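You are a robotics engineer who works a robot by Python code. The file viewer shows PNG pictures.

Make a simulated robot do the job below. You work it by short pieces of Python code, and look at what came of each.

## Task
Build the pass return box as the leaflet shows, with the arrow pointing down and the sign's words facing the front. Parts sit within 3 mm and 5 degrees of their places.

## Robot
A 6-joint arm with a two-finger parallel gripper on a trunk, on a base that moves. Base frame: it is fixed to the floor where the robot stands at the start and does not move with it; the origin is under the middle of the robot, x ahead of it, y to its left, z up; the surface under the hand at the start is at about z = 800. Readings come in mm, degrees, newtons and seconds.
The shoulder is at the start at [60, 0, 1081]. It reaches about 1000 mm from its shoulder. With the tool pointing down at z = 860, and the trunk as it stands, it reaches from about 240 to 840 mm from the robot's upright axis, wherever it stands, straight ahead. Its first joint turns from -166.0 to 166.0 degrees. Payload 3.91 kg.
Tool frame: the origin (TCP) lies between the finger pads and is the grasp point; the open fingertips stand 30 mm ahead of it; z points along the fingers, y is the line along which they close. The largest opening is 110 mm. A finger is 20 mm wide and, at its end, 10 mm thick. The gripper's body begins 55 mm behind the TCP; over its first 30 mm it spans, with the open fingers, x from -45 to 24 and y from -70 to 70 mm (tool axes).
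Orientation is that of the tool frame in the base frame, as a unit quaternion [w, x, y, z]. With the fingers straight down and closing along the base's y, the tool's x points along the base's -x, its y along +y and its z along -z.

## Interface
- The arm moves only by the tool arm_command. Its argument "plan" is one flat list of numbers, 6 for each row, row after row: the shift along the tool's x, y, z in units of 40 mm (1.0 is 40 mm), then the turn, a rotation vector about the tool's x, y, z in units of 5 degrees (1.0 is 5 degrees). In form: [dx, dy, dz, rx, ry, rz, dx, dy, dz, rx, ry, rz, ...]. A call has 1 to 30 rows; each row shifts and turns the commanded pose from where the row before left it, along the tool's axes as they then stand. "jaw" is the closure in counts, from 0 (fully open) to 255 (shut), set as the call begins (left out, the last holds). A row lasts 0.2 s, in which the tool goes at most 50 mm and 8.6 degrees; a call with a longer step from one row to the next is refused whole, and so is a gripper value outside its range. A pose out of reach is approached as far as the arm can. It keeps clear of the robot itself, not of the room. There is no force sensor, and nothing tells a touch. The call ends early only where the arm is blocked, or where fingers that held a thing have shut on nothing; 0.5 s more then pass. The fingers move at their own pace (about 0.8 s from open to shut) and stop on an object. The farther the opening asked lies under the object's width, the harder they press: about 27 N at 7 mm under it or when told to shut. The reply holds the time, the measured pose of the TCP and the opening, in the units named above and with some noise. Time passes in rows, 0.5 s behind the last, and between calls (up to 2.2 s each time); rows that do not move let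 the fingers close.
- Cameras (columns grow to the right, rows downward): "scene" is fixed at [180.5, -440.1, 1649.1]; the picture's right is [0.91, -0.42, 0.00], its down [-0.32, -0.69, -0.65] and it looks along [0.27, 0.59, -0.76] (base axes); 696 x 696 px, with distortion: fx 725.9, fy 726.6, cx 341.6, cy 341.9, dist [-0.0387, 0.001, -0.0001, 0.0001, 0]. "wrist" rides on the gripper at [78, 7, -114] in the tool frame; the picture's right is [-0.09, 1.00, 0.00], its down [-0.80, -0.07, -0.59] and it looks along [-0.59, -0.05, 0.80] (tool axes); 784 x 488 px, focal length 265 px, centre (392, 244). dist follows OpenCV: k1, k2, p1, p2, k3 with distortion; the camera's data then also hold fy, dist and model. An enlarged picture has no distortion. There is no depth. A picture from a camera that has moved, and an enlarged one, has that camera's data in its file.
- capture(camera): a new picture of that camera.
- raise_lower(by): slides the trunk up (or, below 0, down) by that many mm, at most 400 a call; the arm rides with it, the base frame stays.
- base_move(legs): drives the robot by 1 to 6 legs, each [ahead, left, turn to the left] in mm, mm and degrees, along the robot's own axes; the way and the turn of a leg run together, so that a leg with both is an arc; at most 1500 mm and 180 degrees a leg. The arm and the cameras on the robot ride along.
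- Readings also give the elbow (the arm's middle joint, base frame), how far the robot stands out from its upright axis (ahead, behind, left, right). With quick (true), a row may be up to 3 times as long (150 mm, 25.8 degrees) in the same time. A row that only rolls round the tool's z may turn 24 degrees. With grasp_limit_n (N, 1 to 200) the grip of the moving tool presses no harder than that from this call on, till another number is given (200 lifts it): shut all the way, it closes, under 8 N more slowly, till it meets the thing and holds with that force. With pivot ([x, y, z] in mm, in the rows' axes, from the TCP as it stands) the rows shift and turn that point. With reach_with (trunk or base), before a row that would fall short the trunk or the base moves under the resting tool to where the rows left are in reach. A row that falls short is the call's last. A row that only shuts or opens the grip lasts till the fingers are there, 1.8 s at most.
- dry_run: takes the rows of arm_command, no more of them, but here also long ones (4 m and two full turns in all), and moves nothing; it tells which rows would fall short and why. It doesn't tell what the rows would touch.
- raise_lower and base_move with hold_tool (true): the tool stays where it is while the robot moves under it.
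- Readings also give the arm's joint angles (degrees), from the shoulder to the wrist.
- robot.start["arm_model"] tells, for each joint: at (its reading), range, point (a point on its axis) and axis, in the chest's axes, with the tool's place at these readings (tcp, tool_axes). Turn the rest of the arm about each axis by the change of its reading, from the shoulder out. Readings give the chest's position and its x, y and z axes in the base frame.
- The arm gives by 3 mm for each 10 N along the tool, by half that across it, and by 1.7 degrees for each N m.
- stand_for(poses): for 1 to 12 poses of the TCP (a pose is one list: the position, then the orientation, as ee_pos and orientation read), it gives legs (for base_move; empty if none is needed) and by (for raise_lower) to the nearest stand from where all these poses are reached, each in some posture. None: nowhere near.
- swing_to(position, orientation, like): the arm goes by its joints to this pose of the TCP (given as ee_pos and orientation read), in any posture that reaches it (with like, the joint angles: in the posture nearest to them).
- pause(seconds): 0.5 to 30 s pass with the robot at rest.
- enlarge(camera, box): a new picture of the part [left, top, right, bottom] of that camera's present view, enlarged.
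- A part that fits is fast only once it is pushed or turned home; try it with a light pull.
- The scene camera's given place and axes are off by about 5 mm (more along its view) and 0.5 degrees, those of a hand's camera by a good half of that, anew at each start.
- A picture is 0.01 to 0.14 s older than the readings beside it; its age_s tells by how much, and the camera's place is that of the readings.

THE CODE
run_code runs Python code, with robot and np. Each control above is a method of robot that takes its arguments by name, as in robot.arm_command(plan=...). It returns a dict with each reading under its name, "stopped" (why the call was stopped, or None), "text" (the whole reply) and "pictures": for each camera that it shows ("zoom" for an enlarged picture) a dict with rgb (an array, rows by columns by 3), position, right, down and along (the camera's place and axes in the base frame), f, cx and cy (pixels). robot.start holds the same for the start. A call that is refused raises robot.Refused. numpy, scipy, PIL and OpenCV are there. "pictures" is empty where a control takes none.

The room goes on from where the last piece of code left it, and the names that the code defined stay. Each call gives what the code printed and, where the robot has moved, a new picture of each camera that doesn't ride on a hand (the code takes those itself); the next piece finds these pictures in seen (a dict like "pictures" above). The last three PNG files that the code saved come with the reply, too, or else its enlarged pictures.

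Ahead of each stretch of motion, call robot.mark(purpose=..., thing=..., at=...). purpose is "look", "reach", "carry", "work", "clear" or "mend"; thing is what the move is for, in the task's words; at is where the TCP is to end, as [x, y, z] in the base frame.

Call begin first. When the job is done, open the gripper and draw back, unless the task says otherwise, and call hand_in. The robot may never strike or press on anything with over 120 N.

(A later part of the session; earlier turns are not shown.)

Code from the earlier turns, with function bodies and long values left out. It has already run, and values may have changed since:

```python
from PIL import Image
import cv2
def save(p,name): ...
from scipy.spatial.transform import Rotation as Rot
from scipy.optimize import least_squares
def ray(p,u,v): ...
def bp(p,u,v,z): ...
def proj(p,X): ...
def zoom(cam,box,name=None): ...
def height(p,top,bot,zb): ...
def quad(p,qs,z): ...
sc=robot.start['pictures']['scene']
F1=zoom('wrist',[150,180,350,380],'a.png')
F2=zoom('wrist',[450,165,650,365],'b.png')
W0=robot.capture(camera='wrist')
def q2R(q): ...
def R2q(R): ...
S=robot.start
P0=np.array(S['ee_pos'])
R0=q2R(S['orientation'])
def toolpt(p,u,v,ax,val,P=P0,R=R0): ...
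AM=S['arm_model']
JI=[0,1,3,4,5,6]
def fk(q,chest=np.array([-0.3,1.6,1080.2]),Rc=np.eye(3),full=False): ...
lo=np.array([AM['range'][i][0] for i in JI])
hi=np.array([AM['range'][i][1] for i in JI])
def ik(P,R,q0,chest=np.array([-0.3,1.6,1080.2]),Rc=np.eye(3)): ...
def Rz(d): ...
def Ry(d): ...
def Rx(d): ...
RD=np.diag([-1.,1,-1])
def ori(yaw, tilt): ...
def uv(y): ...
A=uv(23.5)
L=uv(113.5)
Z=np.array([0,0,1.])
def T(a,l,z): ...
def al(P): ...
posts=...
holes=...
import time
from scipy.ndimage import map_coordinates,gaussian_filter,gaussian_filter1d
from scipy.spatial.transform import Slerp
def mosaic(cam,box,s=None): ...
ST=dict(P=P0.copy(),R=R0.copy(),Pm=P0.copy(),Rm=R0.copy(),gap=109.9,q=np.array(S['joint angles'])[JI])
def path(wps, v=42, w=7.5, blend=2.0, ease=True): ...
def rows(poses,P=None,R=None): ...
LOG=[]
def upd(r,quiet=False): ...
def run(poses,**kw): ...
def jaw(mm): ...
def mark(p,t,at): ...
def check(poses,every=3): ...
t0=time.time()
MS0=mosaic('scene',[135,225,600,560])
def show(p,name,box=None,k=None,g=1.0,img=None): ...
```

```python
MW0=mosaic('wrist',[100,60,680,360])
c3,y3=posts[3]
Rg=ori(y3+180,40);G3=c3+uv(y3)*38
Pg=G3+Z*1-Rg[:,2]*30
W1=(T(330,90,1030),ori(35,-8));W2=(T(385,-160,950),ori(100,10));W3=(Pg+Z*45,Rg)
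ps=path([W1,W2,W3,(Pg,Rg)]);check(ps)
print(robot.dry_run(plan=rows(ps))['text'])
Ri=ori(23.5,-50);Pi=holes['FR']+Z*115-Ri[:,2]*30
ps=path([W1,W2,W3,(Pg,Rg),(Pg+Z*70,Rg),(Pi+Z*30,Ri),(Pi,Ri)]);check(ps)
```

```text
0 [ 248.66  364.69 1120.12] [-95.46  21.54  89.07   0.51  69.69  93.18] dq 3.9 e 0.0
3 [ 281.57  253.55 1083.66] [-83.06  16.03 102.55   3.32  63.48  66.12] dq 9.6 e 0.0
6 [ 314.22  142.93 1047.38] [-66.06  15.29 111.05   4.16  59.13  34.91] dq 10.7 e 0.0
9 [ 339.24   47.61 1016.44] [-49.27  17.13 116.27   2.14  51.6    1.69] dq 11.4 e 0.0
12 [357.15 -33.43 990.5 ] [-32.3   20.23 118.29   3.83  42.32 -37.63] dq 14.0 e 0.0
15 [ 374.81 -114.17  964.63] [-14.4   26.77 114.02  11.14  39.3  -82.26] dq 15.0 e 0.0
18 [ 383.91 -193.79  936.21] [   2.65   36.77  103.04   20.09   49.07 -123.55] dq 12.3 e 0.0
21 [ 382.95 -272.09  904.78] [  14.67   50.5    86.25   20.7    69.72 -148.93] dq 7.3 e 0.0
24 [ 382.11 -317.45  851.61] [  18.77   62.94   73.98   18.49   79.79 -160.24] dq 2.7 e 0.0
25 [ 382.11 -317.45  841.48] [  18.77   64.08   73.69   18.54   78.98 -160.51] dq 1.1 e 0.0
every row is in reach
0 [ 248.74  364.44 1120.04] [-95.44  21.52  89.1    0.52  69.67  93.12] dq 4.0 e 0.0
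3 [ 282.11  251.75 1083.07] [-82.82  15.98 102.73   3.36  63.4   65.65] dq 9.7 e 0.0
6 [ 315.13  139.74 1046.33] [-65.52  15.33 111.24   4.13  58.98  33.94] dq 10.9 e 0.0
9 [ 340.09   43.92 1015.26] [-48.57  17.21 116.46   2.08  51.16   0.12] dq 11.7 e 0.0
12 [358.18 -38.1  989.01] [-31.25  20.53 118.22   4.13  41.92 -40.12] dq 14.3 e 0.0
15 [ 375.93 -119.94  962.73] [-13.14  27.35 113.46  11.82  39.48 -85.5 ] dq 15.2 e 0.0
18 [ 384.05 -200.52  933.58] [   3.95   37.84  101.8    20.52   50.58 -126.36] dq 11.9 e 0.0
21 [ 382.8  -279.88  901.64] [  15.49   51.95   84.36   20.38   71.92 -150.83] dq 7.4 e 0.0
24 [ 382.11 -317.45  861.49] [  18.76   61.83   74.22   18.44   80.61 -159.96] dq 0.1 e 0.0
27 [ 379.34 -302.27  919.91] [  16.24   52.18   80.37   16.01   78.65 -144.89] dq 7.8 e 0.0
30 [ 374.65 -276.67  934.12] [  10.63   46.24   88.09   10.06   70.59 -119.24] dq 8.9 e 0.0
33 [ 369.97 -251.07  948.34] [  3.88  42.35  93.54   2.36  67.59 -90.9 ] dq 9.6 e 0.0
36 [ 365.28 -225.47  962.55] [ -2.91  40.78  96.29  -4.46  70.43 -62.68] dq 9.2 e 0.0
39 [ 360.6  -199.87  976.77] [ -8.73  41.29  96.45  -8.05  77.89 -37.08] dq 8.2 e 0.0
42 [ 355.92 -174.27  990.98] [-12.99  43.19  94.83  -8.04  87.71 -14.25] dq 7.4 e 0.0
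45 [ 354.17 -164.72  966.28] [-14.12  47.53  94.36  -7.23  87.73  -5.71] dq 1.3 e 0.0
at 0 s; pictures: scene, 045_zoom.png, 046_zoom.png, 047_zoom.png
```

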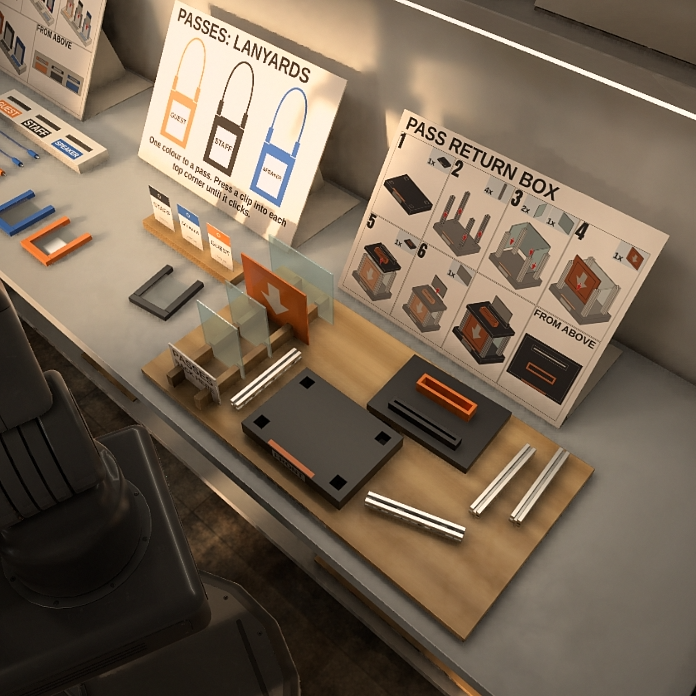

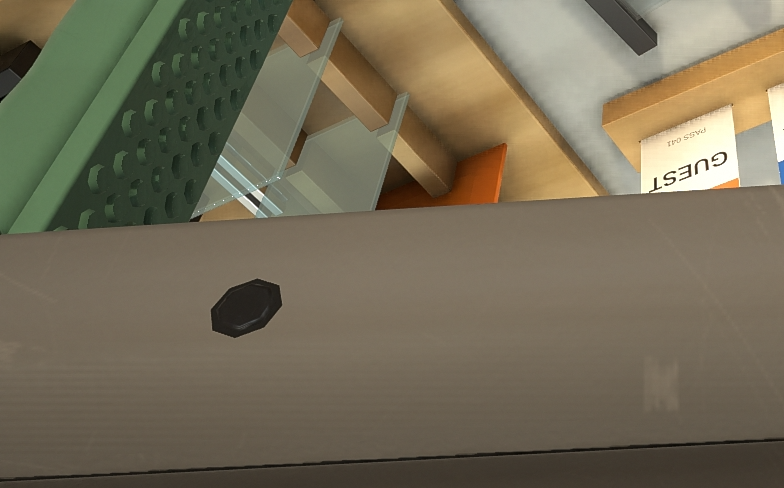

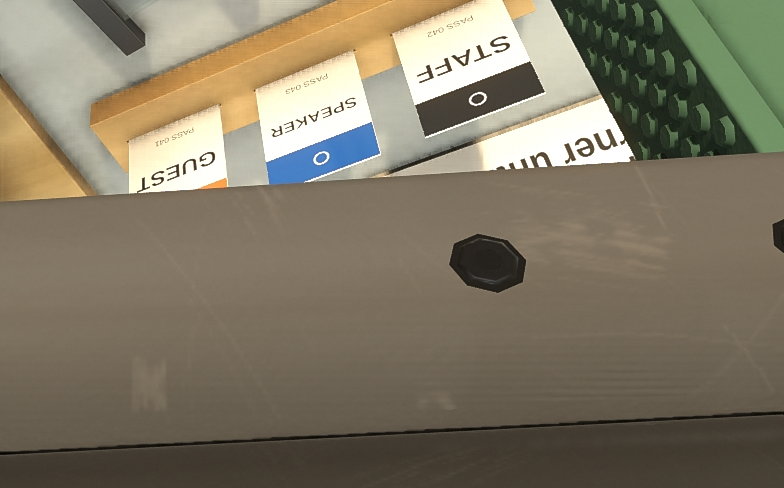

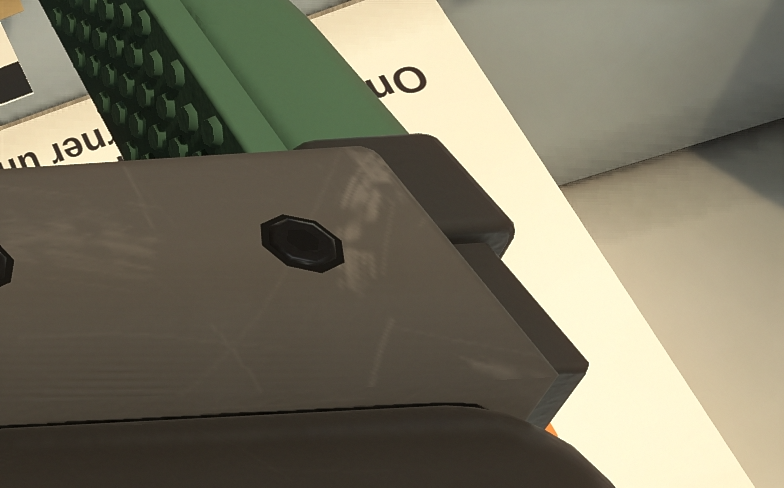

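```python
mark('reach','first post',Pg)
run(path([W1]))
MW1=mosaic('wrist',[20,0,600,340]);print(show(MW1,'a.png'),MW1['rgb'].shape)
MS1=mosaic('scene',[100,130,330,360]);print(show(MS1,'b.png'),MS1['rgb'].shape)
```

```text
t 2.5 stop None alz [ 330.3    91.04 1029.5 ] err [ 0.3   1.04 -0.5 ] rot [ 0.22 -0.2   0.22] gap 109.9 q [-56.4  17.  113.    3.6  57.2  19.1] chest [-1.1, 0.0, 1080.8]
0.5172413793103449 (1360, 2320, 3)
0.724112961622013 (1381, 1382, 3)
at 2 s; pictures: scene, a.png, b.png
```

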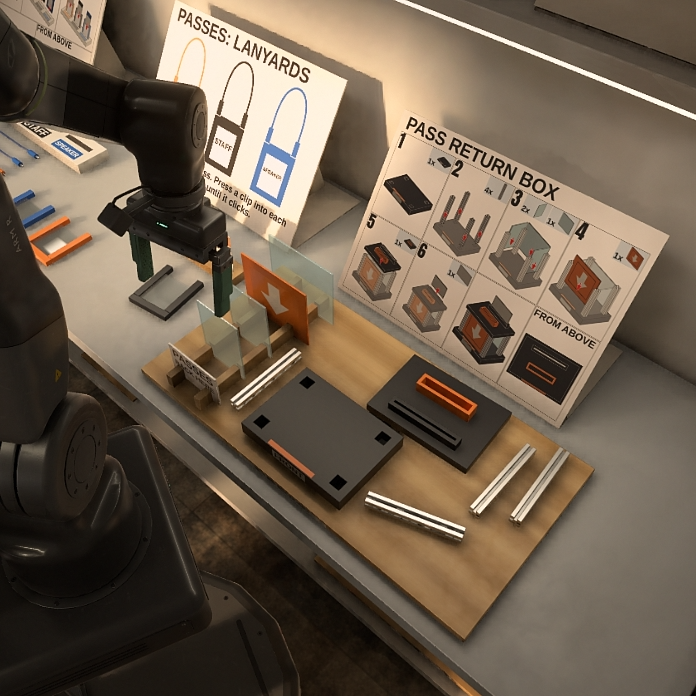

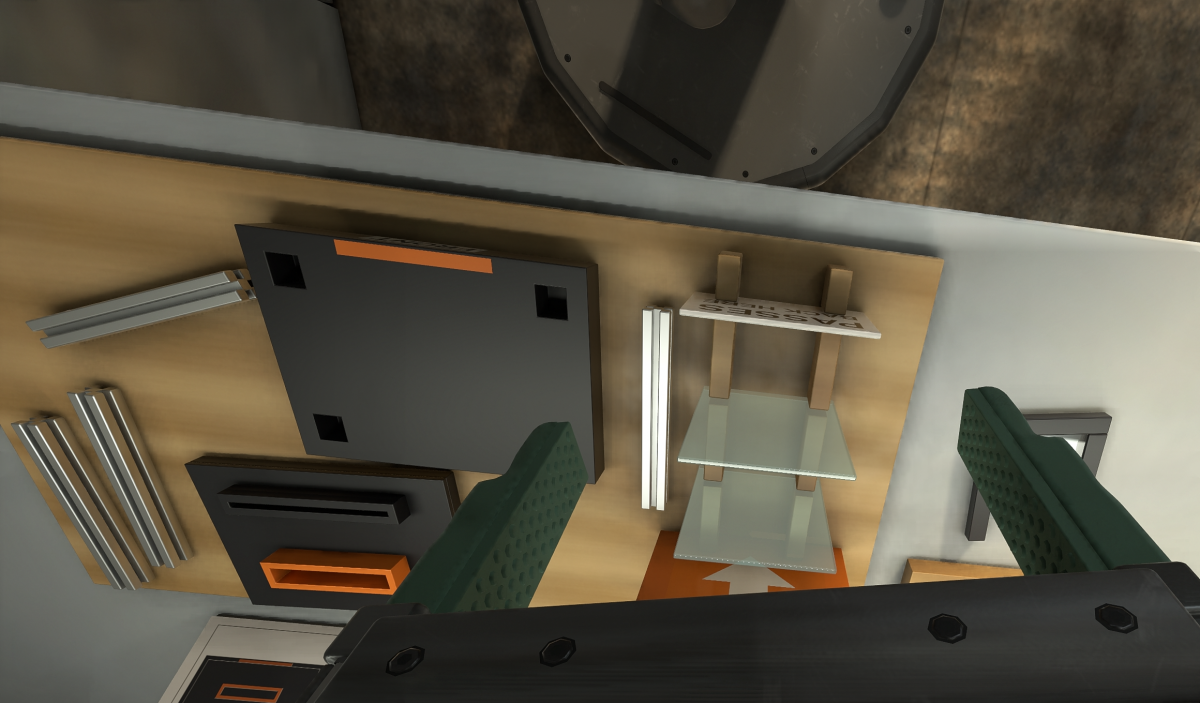

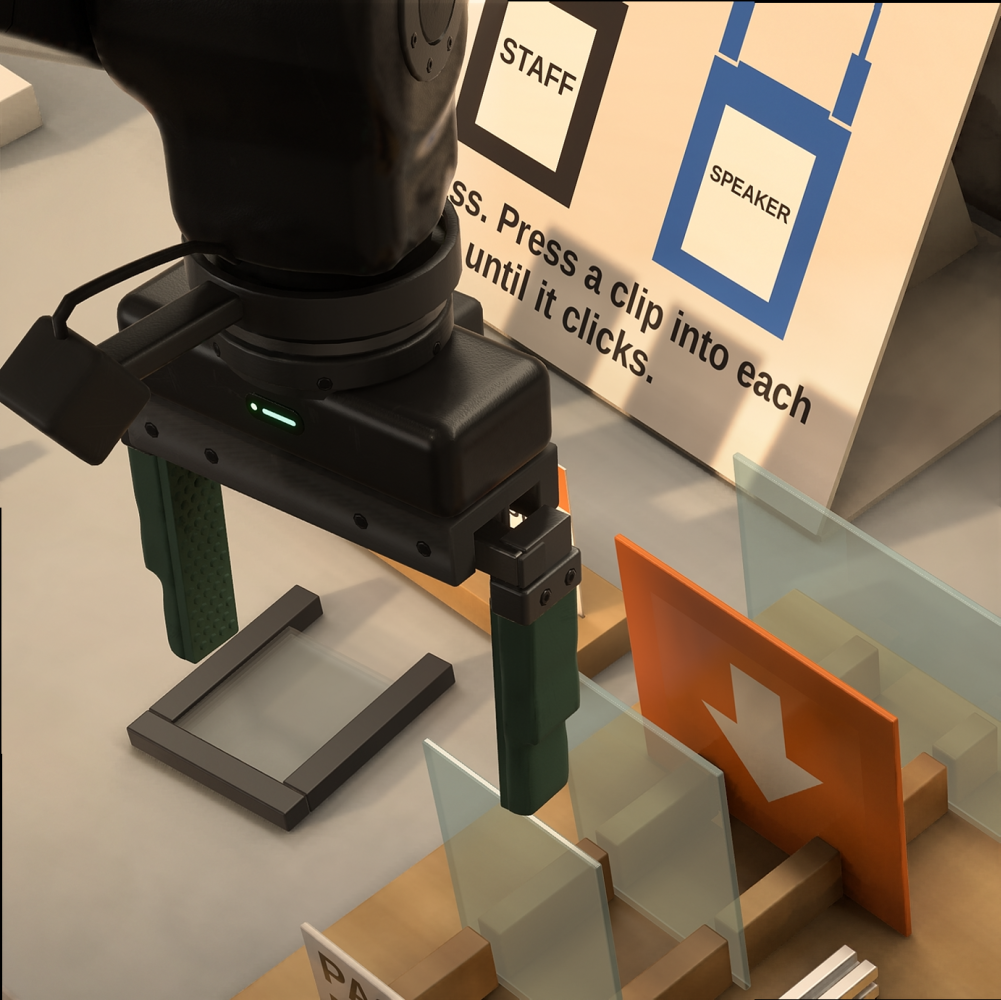

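```python
run(path([W2]))
MW2=mosaic('wrist',[60,0,720,330]);print(show(MW2,'a.png'),MW2['rgb'].shape)
def scn(P,half=55):
    u,v=proj(sc,P)[0];return mosaic('scene',[u-half,v-half,u+half,v+half])
MS2=scn(ST['P'],110)
run(path([W3]),jaw=jaw(40))
MW3=mosaic('wrist',[60,0,720,330]);print(show(MW3,'b.png'),MW3['rgb'].shape)
MS3=scn(ST['P'],110);print(show(MS3,'c.png'))
```

```text
t 5.9 stop None alz [ 385.91 -158.75  952.  ] err [0.91 1.25 2.  ] rot [ 0.12 -0.18 -0.08] gap 109.9 q [  -5.4   31.4  109.    15.5   41.3 -106.4] chest [1.1, -0.8, 1080.4]
0.45454545454545453 (1320, 2640, 3)
t 8.0 stop None alz [ 382.5  -317.56  887.2 ] err [ 0.38 -0.11  0.72] rot [ 0.08 -0.03  0.15] gap 40.3 q [  18.6   59.    74.8   18.5   82.7 -159.4] chest [0.9, -0.5, 1081.0]
0.45454545454545453 (1320, 2640, 3)
0.7575757575757576
at 8 s; pictures: scene, a.png, b.png, c.png
```

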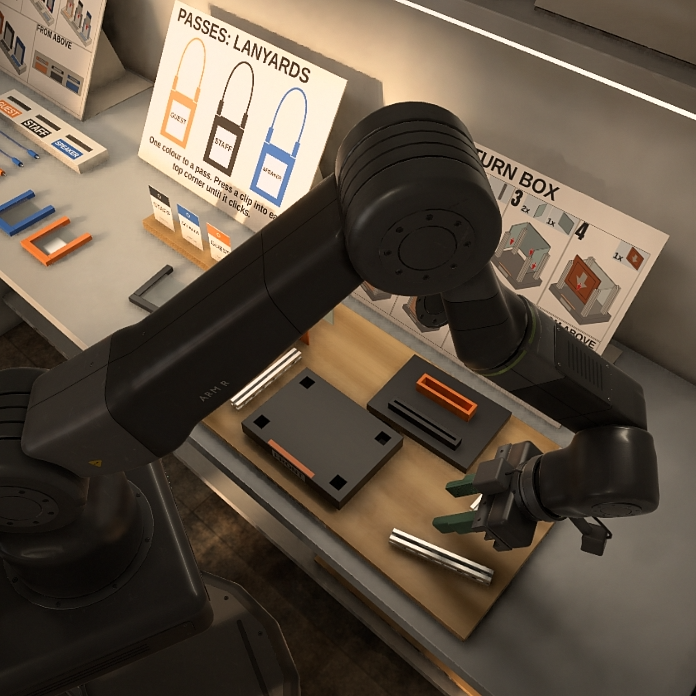

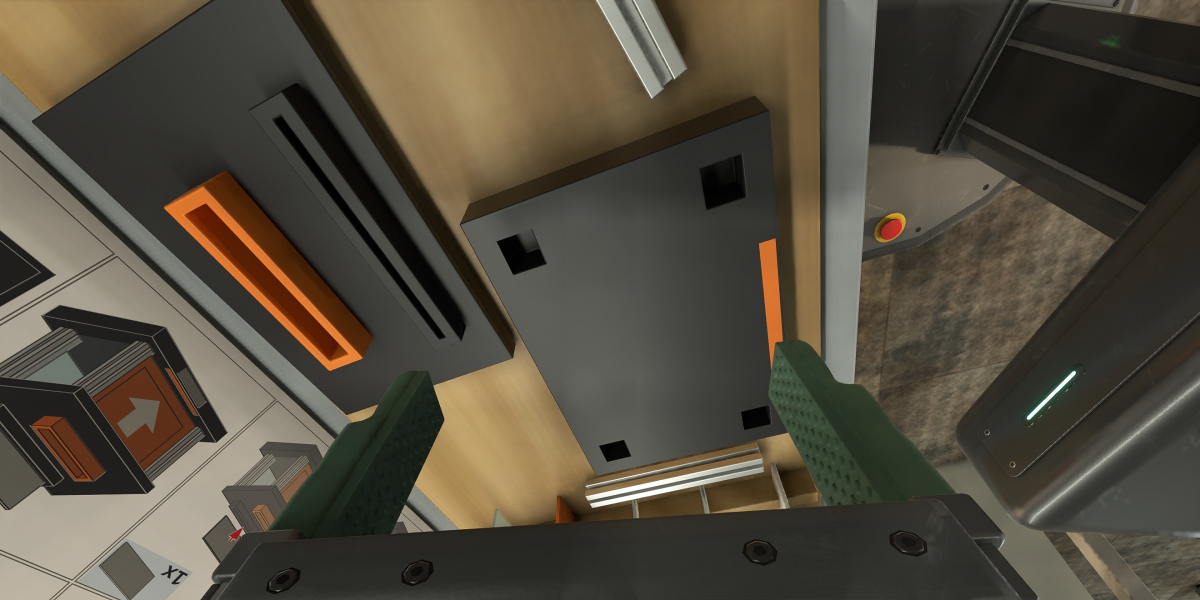

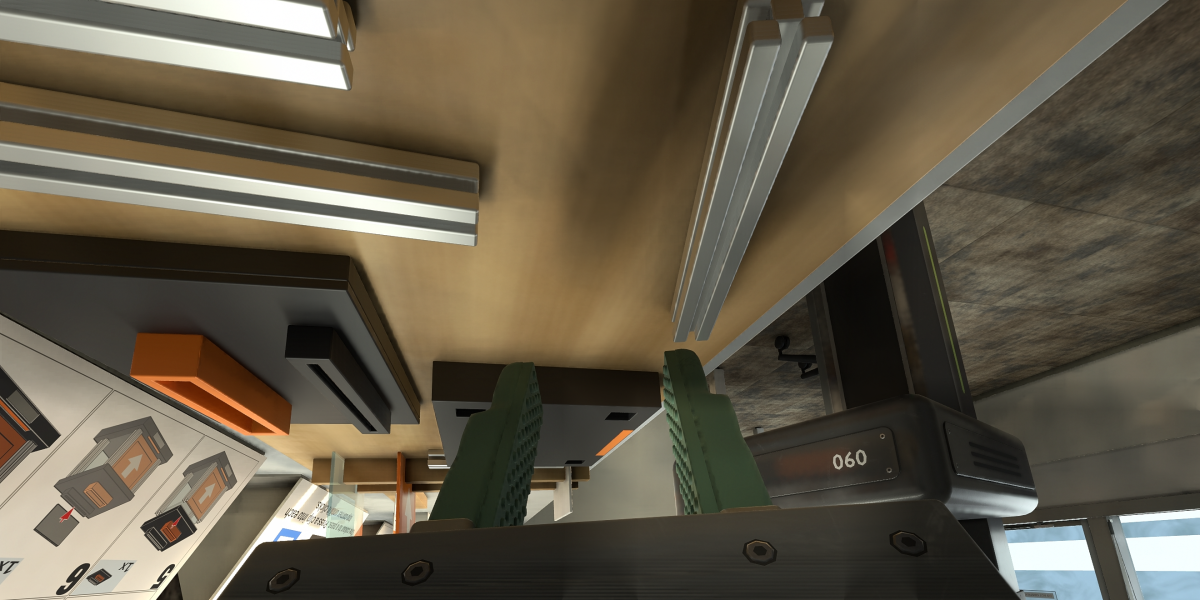

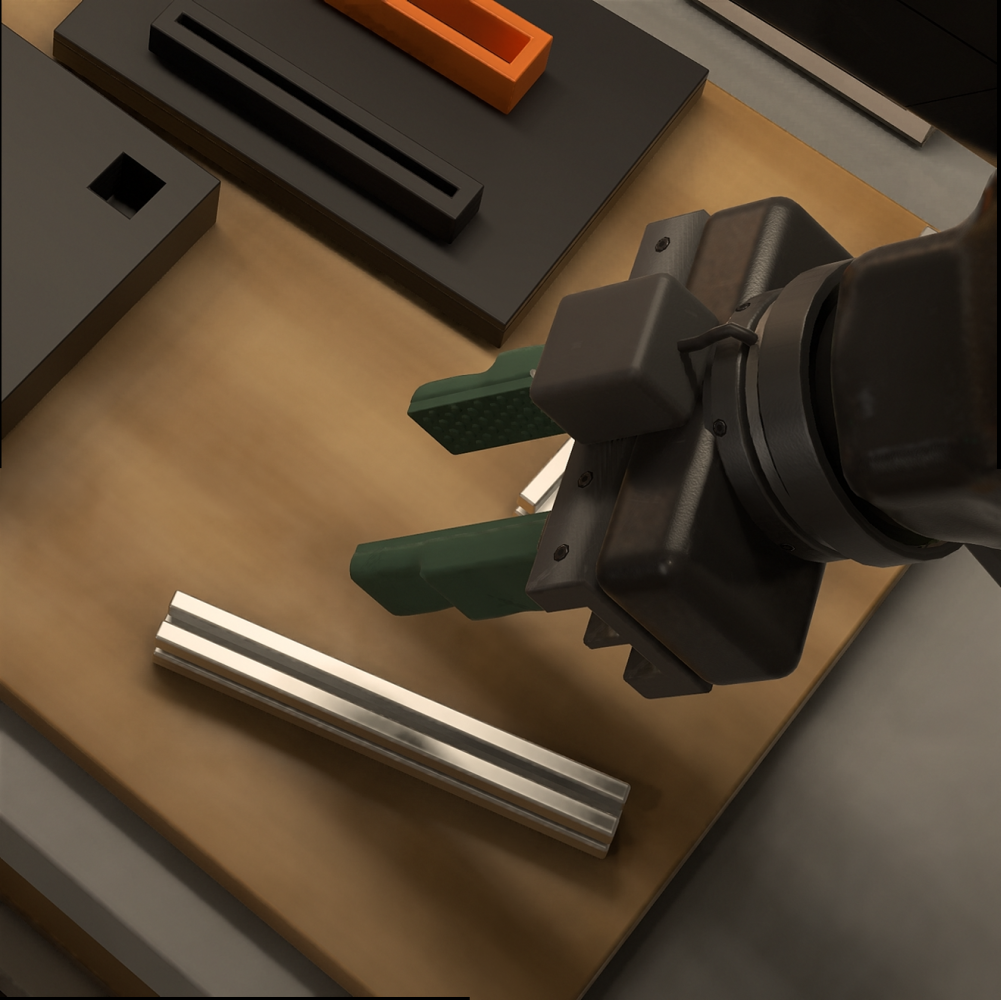

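```python
def camR(p): return np.stack([p['right'],p['down'],p['along']],1)
for p in (MW0,MW1,MW2,MW3):
    print(p['R'].T@(p['position']-p['P']),np.degrees(Rot.from_matrix(p['R'].T@camR(p)).as_rotvec()))
print('post3 near end seen from W1',bp(MW1,234/.51724,288/.51724,825),'W2',bp(MW2,663/.4545,90/.4545,825))
obs={'MS0':(.42965,dict(bFL=(276,509),bRL=(443,366),bRR=(691,548),bFR=(526,712),fNL=(723,402),fFL=(747,381),fFR=(881,465),fNR=(859,488),lNL=(596,462),lFL=(720,333),lFR=(970,484),lNR=(852,628))),
'MW1':(.51724,dict(bFR=(234,224),bFL=(587,268),bRL=(594,484),bRR=(307,454),lNR=(185,464),lFR=(253,604),fNR=(261,562),fNL=(391,569),fFR=(272,589))),
'MW2':(.454545,dict(bRR=(461,224),bFR=(769,111),bRL=(596,476),lFR=(32,122),lNL=(512,358),lFL=(347,415),fFR=(164,208),fNR=(203,185),fNL=(361,357),fFL=(331,370))),
'MW3':(.454545,dict(bRR=(431,400),lNR=(346,290),lNL=(420,423),fFR=(132,375),fNR=(197,378),fNL=(290,434)))}
def rv(d): return Rot.from_rotvec(np.radians(d)).as_matrix()
CAL=dict(s=np.zeros(6),w=np.zeros(6))
def cor(p,cal=None,e=None):
    cal=cal or CAL;R=Rot.from_matrix(camR(p)).as_matrix();o=dict(p)
    if p['cam']=='scene':
        pos=p['position']+cal['s'][:3];R=rv(cal['s'][3:])@R
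    else:
        pos=p['position']+p['R']@cal['w'][:3];R=p['R']@rv(cal['w'][3:])@p['R'].T@R
        if e is None: e=p.get('e')
        if e is not None:
            pos=p['P']+e[:3]+rv(e[3:])@(pos-p['P']);R=rv(e[3:])@R
    o.update(position=pos,right=R[:,0],down=R[:,1],along=R[:,2]);return o
names=list(obs['MS0'][1]);X0=np.array([bp(MS0,*(np.array(obs['MS0'][1][n])/.42965),{'b':832,'f':839,'l':823}[n[0]]) for n in names])
def f(x):
    cal=dict(s=x[:6],w=x[6:12]);E=x[12:30].reshape(3,6);X=x[30:].reshape(-1,3);r=[]
    for i,(vn,(k,o)) in enumerate(obs.items()):
        p=cor(globals()[vn],cal,E[i-1] if i else None)
        for n,u in o.items(): r+=list((proj(p,X[names.index(n)])[0]-np.array(u)/k)/1.5)
    return np.r_[r,x[:3]/5,x[3:6]/.4,x[6:9]/2.5,x[9:12]/.25,(E/[.4,.4,.4,.1,.1,.1]).ravel()]
s=least_squares(f,np.r_[np.zeros(30),X0.ravel()]);x=s.x
print(s.cost,x[:6],x[6:12],x[12:30].reshape(3,6))
for n,X in zip(names,x[30:].reshape(-1,3)): print(n,al(X))
CAL=dict(s=x[:6],w=x[6:12])
for p,e in zip((MW1,MW2,MW3),x[12:30].reshape(3,6)): p['e']=e
show(MS2,'a.png')
```

```text
[  80.12    7.81 -113.22] [-27.73 -30.12  91.37]
[  77.59    7.14 -113.24] [-27.62 -30.06  91.53]
[  78.16    6.32 -112.68] [-27.63 -30.07  91.5 ]
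[  76.88    5.89 -113.27] [-27.39 -30.15  91.41]
post3 near end seen from W1 [400.97 -56.68 825.  ] W2 [398.07 -49.64 825.  ]
46.72117673354732 [ 0.31  0.62  4.42 -0.14 -0.24  0.2 ] [-1.98 -0.38  1.88  0.02 -0.14 -0.07] [[ 0.04 -0.03  0.07  0.03 -0.01 -0.07]
 [ 0.    0.03 -0.12 -0.02 -0.02  0.13]
 [-0.05 -0.01  0.02  0.01  0.02 -0.06]]
bFL [312.18  -9.33 836.75]
bRL [439.44  -9.47 839.19]
bRR [ 439.86 -186.58  838.01]
bFR [ 312.01 -186.63  838.75]
fNL [ 517.77 -146.09  847.6 ]
fFL [ 544.05 -141.94  840.4 ]
fFR [ 543.07 -232.03  847.44]
fNR [ 521.76 -233.09  847.73]
lNL [ 453.32 -110.82  829.14]
lFL [ 568.14 -105.19  830.39]
lFR [ 576.85 -269.6   829.81]
lNR [ 461.73 -274.91  829.14]
at 8 s; pictures: a.png
```

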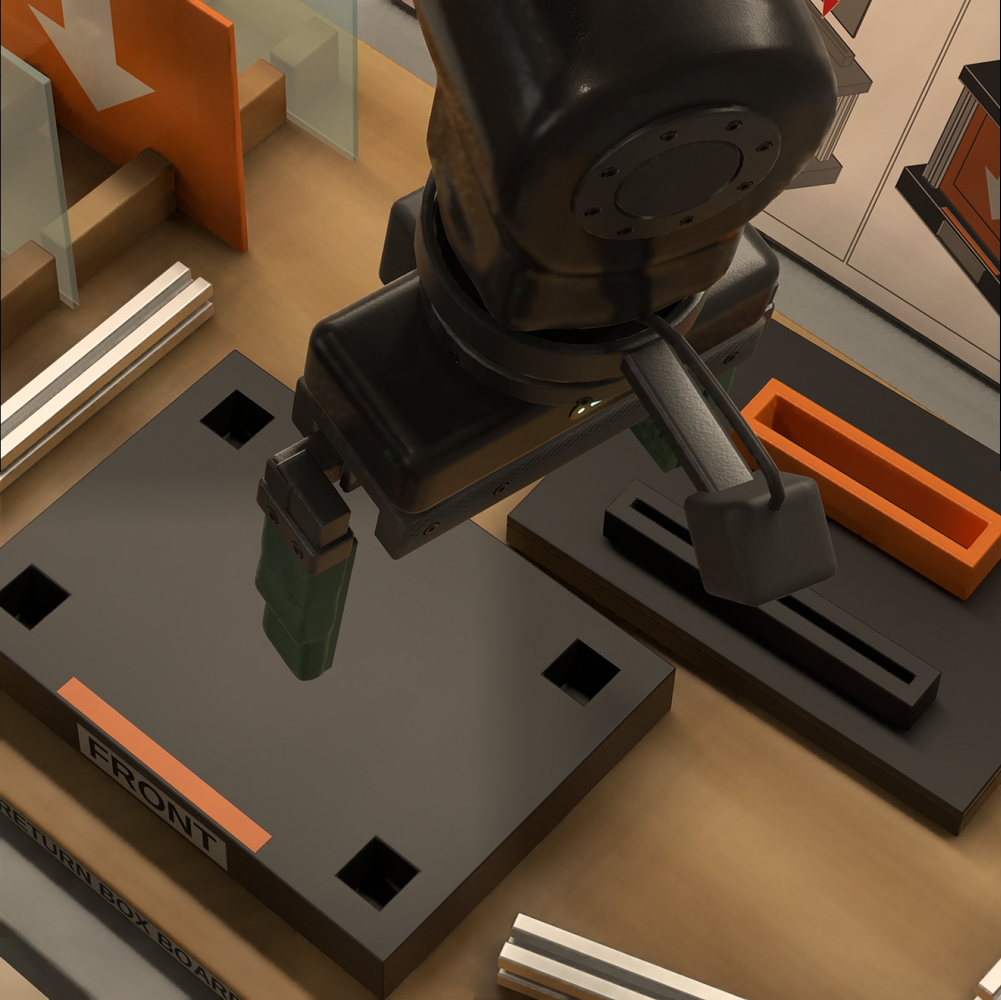

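```python
for p in (MW0,MW1,MW2,MW3):
    print(p['Rc'].T@(p['position']-p['Pc']),np.degrees(Rot.from_matrix(p['Rc'].T@camR(p)).as_rotvec()))
for i in range(3):
    p=robot.capture(camera='wrist')['pictures']['wrist'];print(p['position'],p['along']*1000,p['age_s'])
print(ST['r']['text'])
for g in LOG: print(fk(g['q'])[0]-g['Pm'])
def edge_pts(p,X1,X2,w=6,step=6,trim=.1,thr=4,pol=0,img=None,sig=1.0):
    # subpixel edge points near the projection of X1-X2 in (corrected) picture p
    im=p['rgb'] if img is None else img
    if min((np.array([X1,X2])-p['position'])@p['along'])<10: return np.zeros((0,2))
    u1,u2=proj(p,np.array([X1,X2]));d=u2-u1;n=np.linalg.norm(d)
    if n<8: return np.zeros((0,2))
    d/=n;nv=np.array([-d[1],d[0]]);out=[];ss=np.arange(-w-2,w+2.01,.25)
    for t in np.linspace(trim*n,(1-trim)*n,int(np.clip(n/step,4,40))):
        c=u1+t*d
        if not(w+8<c[0]<im.shape[1]-w-8 and w+8<c[1]<im.shape[0]-w-8): continue
        g=c[None,None]+ss[:,None,None]*nv+np.arange(-2,3)[None,:,None]*d
        pr=np.stack([map_coordinates(im[...,k],[g[...,1],g[...,0]],order=1,output=float).mean(1) for k in range(3)],1)
        gr=gaussian_filter1d(pr,4*sig,axis=0,order=1)*4
        m=np.linalg.norm(gr,axis=1) if pol==0 else pol*gr.sum(1)/1.73
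        i=8+np.argmax(m[8:-8])
        if m[i]<thr or i in(8,len(m)-9): continue
        o=.5*(m[i-1]-m[i+1])/(m[i-1]-2*m[i]+m[i+1]-1e-9)
        out.append(c+(ss[i]+o*.25)*nv)
    return np.array(out).reshape(-1,2)
def line_res(p,X1,X2,pts):
    u1,u2=proj(p,np.array([X1,X2]));d=u2-u1;d/=np.linalg.norm(d)
    return (pts-u1)@np.array([-d[1],d[0]])
def rect(c,yaw,wa,wl,pre):
    a,l=uv(yaw),uv(yaw+90);q=[c-a*wa/2+l*wl/2,c+a*wa/2+l*wl/2,c+a*wa/2-l*wl/2,c-a*wa/2-l*wl/2]
    return {pre+n:(q[i],q[(i+1)%4]) for i,n in enumerate('LBRF')}
def base_edges(b):
    c=T(b[0],b[1],b[2]);y=b[3];E=rect(c,y,b[4],b[5],'b')
    for n,(i,j) in dict(FL=(-1,1),RL=(1,1),RR=(1,-1),FR=(-1,-1)).items():
        E.update(rect(c+uv(y)*i*b[6]/2+uv(y+90)*j*b[7]/2,y,b[8],b[8],'h'+n))
    E.update({k:v for k,v in rect(c-Z*b[9],y,b[4],b[5],'u').items()})
    return E
def lid_edges(b):
    c=T(b[0],b[1],b[2]);y=b[3];E=rect(c,y,b[4],b[5],'l')
    E.update(rect(c+uv(y)*b[6]+Z*b[7],y,b[8],b[9],'f'));E.update(rect(c+uv(y)*b[6]+Z*b[7],y,b[8]-2*b[10],b[9]-2*b[10],'i'))
    E.update(rect(c+uv(y)*b[6],y,b[8],b[9],'g'))
    E.update(rect(c-uv(y)*b[11]+Z*b[12],y,b[13],b[14],'s'))
    return E
def draw(p,E,name,box=None,pts=None,k=None,g=1.0,pad=60):
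    im=p['rgb']
    if box=='auto':
        u=proj(p,np.array([x for e in E.values() for x in e]));box=[*(u.min(0)-pad),*(u.max(0)+pad)]
    if box is None: box=[0,0,im.shape[1],im.shape[0]]
    box=[int(np.clip(b,0,m)) for b,m in zip(box,[im.shape[1],im.shape[0]]*2)]
    im=im[box[1]:box[3],box[0]:box[2]];k=k or min(1300/im.shape[1],1100/im.shape[0],4)
    im=cv2.resize(im,None,fx=k,fy=k,interpolation=cv2.INTER_AREA if k<1 else cv2.INTER_CUBIC)
    if g!=1: im=(255*(im/255.)**g).astype(np.uint8)
    tr=lambda u:tuple(int(round(v*16)) for v in np.clip((u-box[:2]+.5)*k-.5,-2e4,2e4))
    for e in E.values():
        if min((np.array(e)-p['position'])@p['along'])<10: continue
        u=proj(p,np.array(e));cv2.line(im,tr(u[0]),tr(u[1]),(0,255,0),1,cv2.LINE_AA,4)
    if pts is not None:
        for u in pts: cv2.circle(im,tr(u),20,(255,0,255),-1,cv2.LINE_AA,4)
    Image.fromarray(im).save(name);return box,k
bb=np.array([375.9,-98,838.3,23.5,127.6,177.2,88.6,138.4,16.6,22]);lb=np.array([515,-190.1,829.6,26.45,115.3,164.5,15.4,16,21.5,87,4,34,12,5,100])
E={**base_edges(bb),**lid_edges(lb)}
draw(cor(MS0),E,'a.png','auto');draw(cor(MW2),E,'b.png','auto');draw(cor(MW1),E,'c.png','auto')
```

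```text
[  80.12    7.81 -113.22] [-27.73 -30.12  91.37]
[  77.52    7.48 -112.51] [-27.97 -30.05  91.31]
[  76.72    6.12 -114.16] [-27.63 -30.34  91.47]
[  76.73    5.24 -113.89] [-27.52 -30.11  91.27]
[ 561.6 -240.2  924.4] [-612.4  754.4 -236.3] 0.133
[ 561.6 -240.2  924.4] [-612.4  754.4 -236.3] 0.133
[ 561.6 -240.2  924.4] [-612.4  754.4 -236.3] 0.133
clock: 8.0
ee_pos: [477.4, -138.7, 887.2]
orientation: [-0.139, 0.859, -0.38, -0.313]
finger_gap: 40.3
joint angles: [18.6, 59.0, 0.0, 74.8, 18.5, 82.7, -159.4]
elbow: [385.5, -108.4, 1345.8]
joints allow a turn about the tool's z of: [330.0, -10.0]
trunk travel left (down, up): [-496.0, 44.0]
robot x, y, heading: [-0.5, 0.9, 0.0]
stands out: [658.0, 280.0, 280.0, 293.0]
chest position: [0.9, -0.5, 1081.0]
chest axes: [[1.0, 0.0, -0.0015], [0.0, 1.0, 0.0007], [0.0015, -0.0007, 1.0]]
[ 1.24 -0.54  0.78]
[ 0.55 -0.81 -0.96]
[-0.24  1.78 -0.39]
at 8 s; pictures: a.png, b.png, c.png
```

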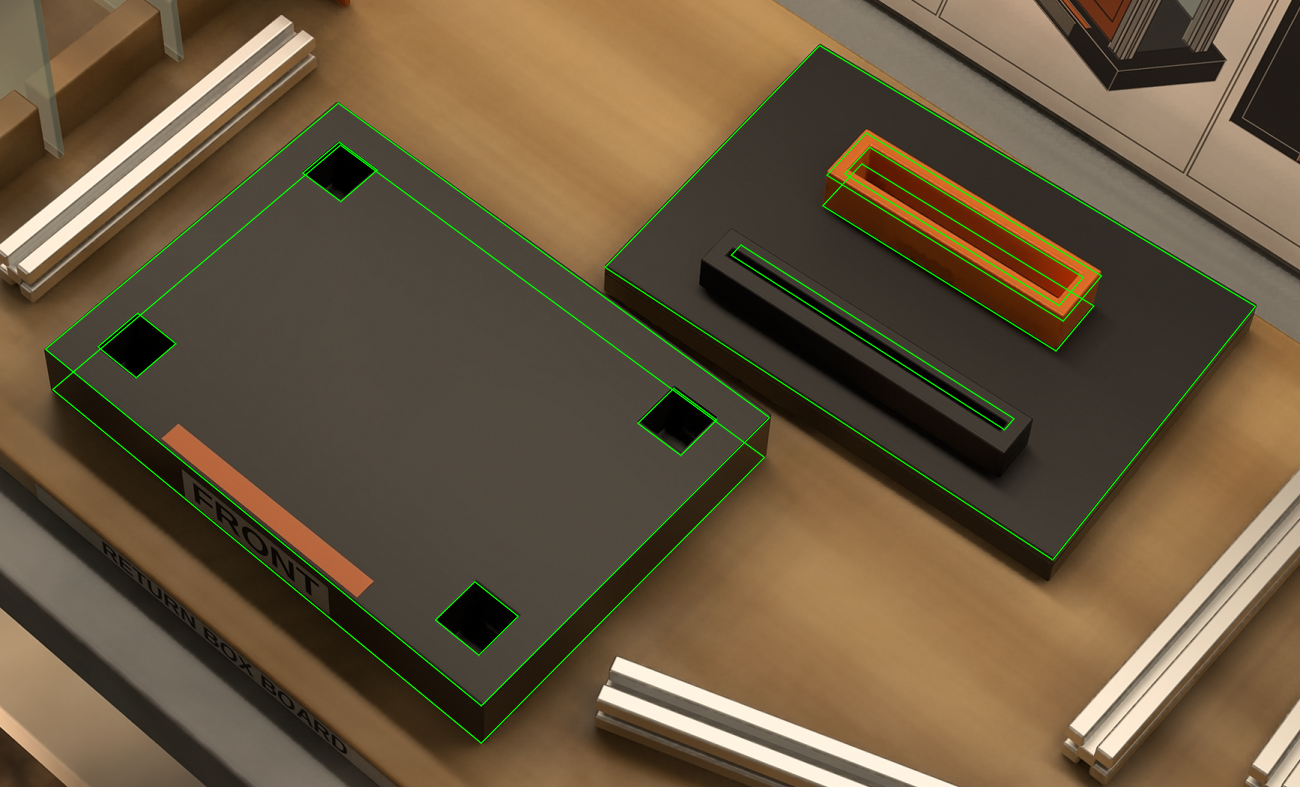

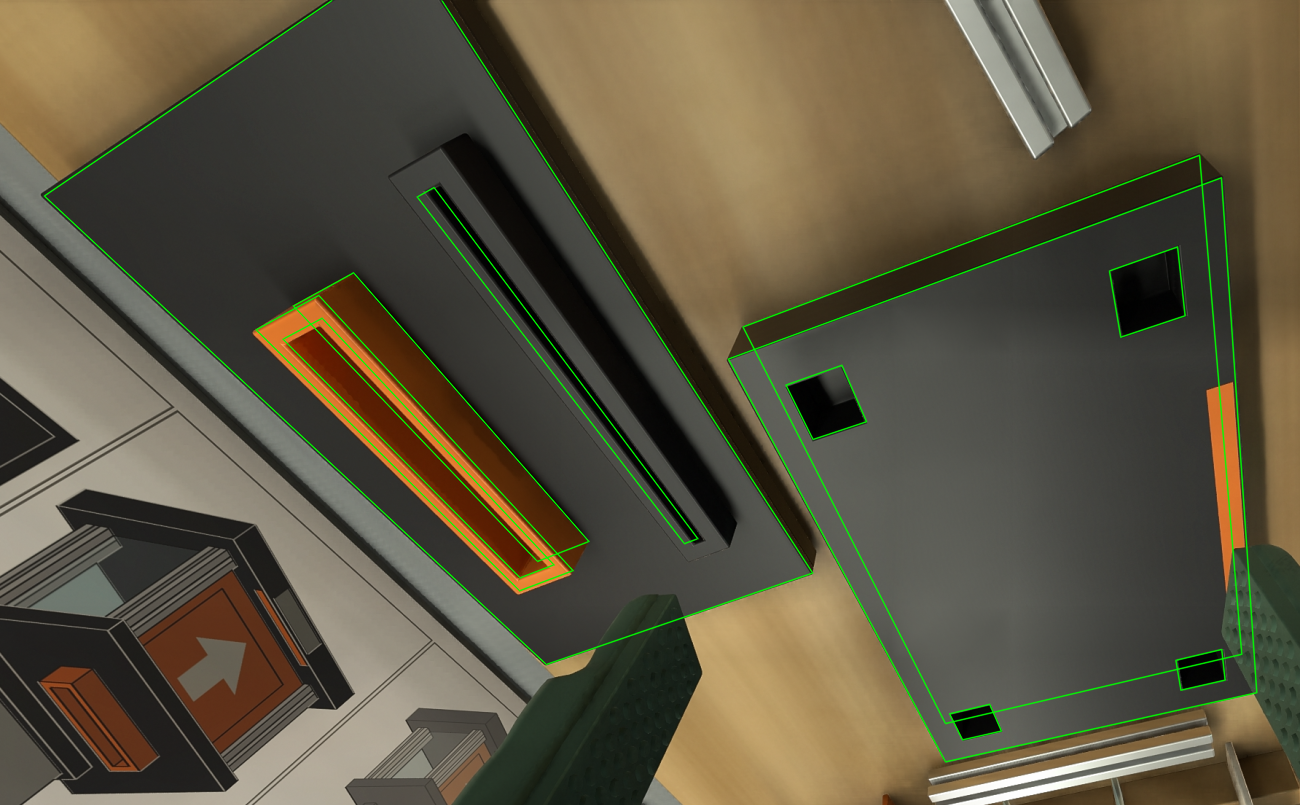

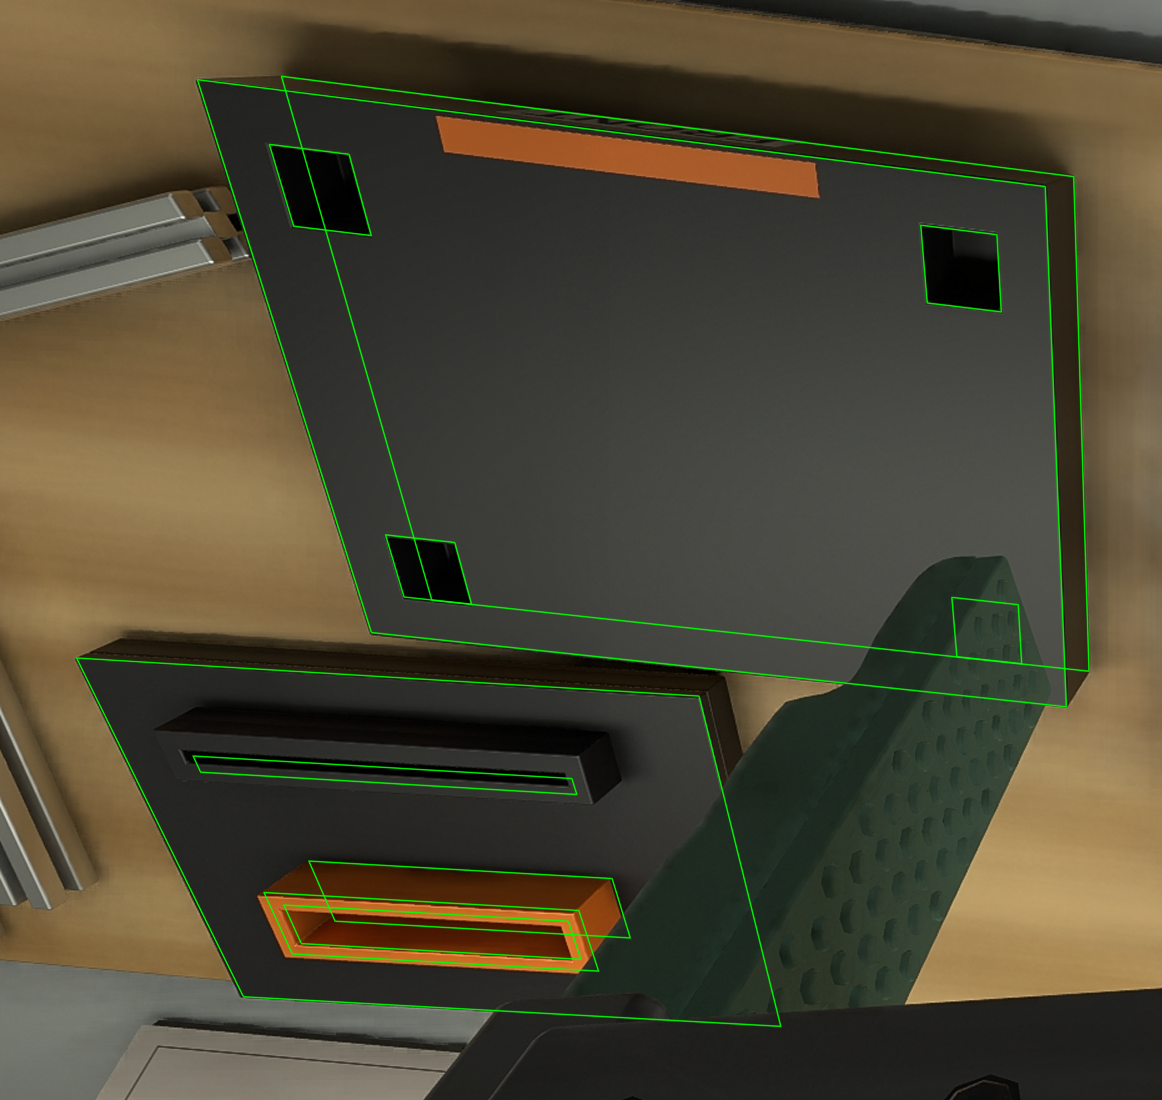

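```python
lb[7]=17.5;lb[11]=35.2;lb[14]=101;lb[13]=4.6
def green(p,pts):
    c=p['rgb'];out=[]
    for u in pts:
        x,y=int(u[0]),int(u[1]);b=c[max(y-6,0):y+7:3,max(x-6,0):x+7:3].reshape(-1,3).astype(float)
        out.append(np.mean((b[:,1]>1.17*b[:,0]+2)&(b[:,1]>1.1*b[:,2]))>.12)
    return np.array(out,bool)
HK=lambda *h:['h'+a+b for a in h for b in 'LBRF']
K4=lambda *h:[a+b for a in h for b in 'LBRF']
VIEWS=[(MS0,HK('FL','RL','RR','FR')+K4('b','l','f','i','s')+['gF','gR']),(MW1,HK('FL','RR','FR')+K4('b','l','f','i','s')+['uL','gF','gL']),(MW2,HK('FL','RL','RR','FR')+K4('b','l','f','i','s')+['uR','gF','gR']),(MW3,HK('RR','FR')+['bR','bB','bF','uR']+K4('l','f')+['gF','gR']),(MW0,HK('FR')+['bF','bR','uF'])]
def collect(p,E,keys,w,**kw):
    pc=cor(p);o={}
    for k in keys:
        u=edge_pts(pc,*E[k],w=w,**kw)
        if len(u) and p['cam']=='wrist': u=u[~green(p,u)]
        if len(u)>=3: o[k]=u
    return o
for it,w in enumerate((6,4,3)):
    E={**base_edges(bb),**lid_edges(lb)}
    O=[collect(p,E,ks,w,thr=2.5) for p,ks in VIEWS];nv=len(VIEWS)-1
    def f(x,raw=False):
        cal=dict(s=x[:6],w=x[6:12]);Ee=x[12:12+6*nv].reshape(-1,6);b=x[12+6*nv:];E={**base_edges(b[:10]),**lid_edges(b[10:])};r=[]
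        for i,((p,_),o) in enumerate(zip(VIEWS,O)):
            pc=cor(p,cal,Ee[i-1] if i else None)
            rr=[line_res(pc,*E[k],u) for k,u in o.items()]
            if raw: print(i,'rms',np.sqrt(np.mean(np.concatenate(rr)**2)).round(2),{k:round(float(np.median(v)),1) for k,v in zip(o,rr) if abs(np.median(v))>.7})
            r+=[np.arcsinh(v/.5)*2/np.sqrt(len(v)) for v in rr]
        return np.r_[np.concatenate(r),x[:3]/5,x[3:6]/.4,x[6:9]/2.5,x[9:12]/.25,(Ee/[.6,.6,.6,.12,.12,.12]).ravel()]
    x0=np.r_[CAL['s'],CAL['w'],np.concatenate([p.get('e',np.zeros(6)) for p,_ in VIEWS[1:]]),bb,lb]
    s=least_squares(f,x0);x=s.x
    CAL=dict(s=x[:6],w=x[6:12]);bb=x[12+6*nv:][:10];lb=x[12+6*nv:][10:]
    for (p,_),e in zip(VIEWS[1:],x[12:12+6*nv].reshape(-1,6)): p['e']=e
f(x,True);print(CAL);print(x[12:12+6*nv].reshape(-1,6));print(bb);print(lb)
sd=np.sqrt(np.diag(np.linalg.inv(s.jac.T@s.jac)));print(sd[:12],sd[12+6*nv:][:10])
```

```text
0 rms 0.8 {'hFLB': -1.9, 'hRRF': -0.8, 'hFRB': -2.2, 'hFRR': -1.4, 'bF': 2.5, 'lR': -1.8}
1 rms 0.38 {'hFLF': -0.8}
2 rms 0.45 {'hFLB': 1.1, 'hRRF': -1.1, 'iR': 1.0, 'gR': -0.9}
3 rms 0.73 {'hRRL': 1.3, 'lL': 0.7, 'lR': -1.7, 'gR': 1.1}
4 rms 1.08 {'bF': 1.5}
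{'s': array([ 0.1 , -2.35,  4.73, -0.1 , -0.04,  0.06]), 'w': array([-0.33, -0.12,  3.57, -0.15, -0.18,  0.01])}
[[ 0.54  0.09  0.67 -0.14  0.1  -0.03]
 [-0.09 -0.53 -0.41  0.08  0.05  0.1 ]
 [-0.46  0.45 -0.48 -0.05  0.15 -0.01]
 [ 0.    0.02  0.16 -0.08 -0.06  0.05]]
[374.35 -98.62 836.09  23.5  128.6  178.28  89.18 138.93  16.67  22.57]
[ 513.91 -191.29  827.12   26.22  115.21  165.39   14.97   17.59   21.49
   87.11    4.69   37.6    13.79    4.12  100.78]
[2.08 2.03 2.69 0.04 0.05 0.12 0.96 1.12 1.58 0.07 0.06 0.11] [0.89 0.67 1.51 0.12 0.41 0.57 0.28 0.44 0.06 0.11]
at 8 s; pictures: none, as the robot has not moved
```

```python
def fing_edges(P,R,gap):
    E={}
    for sg,n in ((-1,'m'),(1,'p')):
        y=sg*gap/2;w=lambda *x:P+R@np.array(x,float)
        E[n+'tip']=(w(10,y,30),w(-10,y,30));E[n+'+']=(w(10,y,30),w(10,y,-40));E[n+'-']=(w(-10,y,30),w(-10,y,-40));E[n+'t']=(w(10,y,30),w(10,y+sg*10,30))
    return E
def crop(p,u,half,k,g=.6):
    x,y=int(u[0])-half,int(u[1])-half
    im=cv2.resize(p['rgb'][y:y+2*half,x:x+2*half],None,fx=k,fy=k,interpolation=cv2.INTER_CUBIC);return (255*(im/255.)**g).astype(np.uint8),(x,y)
ims=[]
for p in (MW1,MW3,MS1,MS3):
    E=fing_edges(p['P'],p['R'],p['gap']);row=[]
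    for n in 'mp':
        u=proj(cor(p),np.mean(E[n+'tip'],0))[0];h=100
        b,k=draw(cor(p),E,'t.png',[int(u[0])-h,int(u[1])-h,int(u[0])+h,int(u[1])+h],k=3,g=.6);print(b)
        row.append(np.array(Image.open('t.png')))
    ims.append(np.hstack(row))
import os;os.remove('t.png')
Image.fromarray(np.vstack(ims[:2])).save('a.png');Image.fromarray(np.vstack(ims[2:])).save('b.png')
```

```text
[1024, 759, 1224, 959]
[1756, 700, 1956, 900]
[1098, 743, 1298, 943]
[1369, 721, 1569, 921]
[611, 995, 811, 1195]
[194, 804, 394, 1004]
[469, 487, 669, 687]
[408, 656, 608, 856]
at 8 s; pictures: a.png, b.png
```

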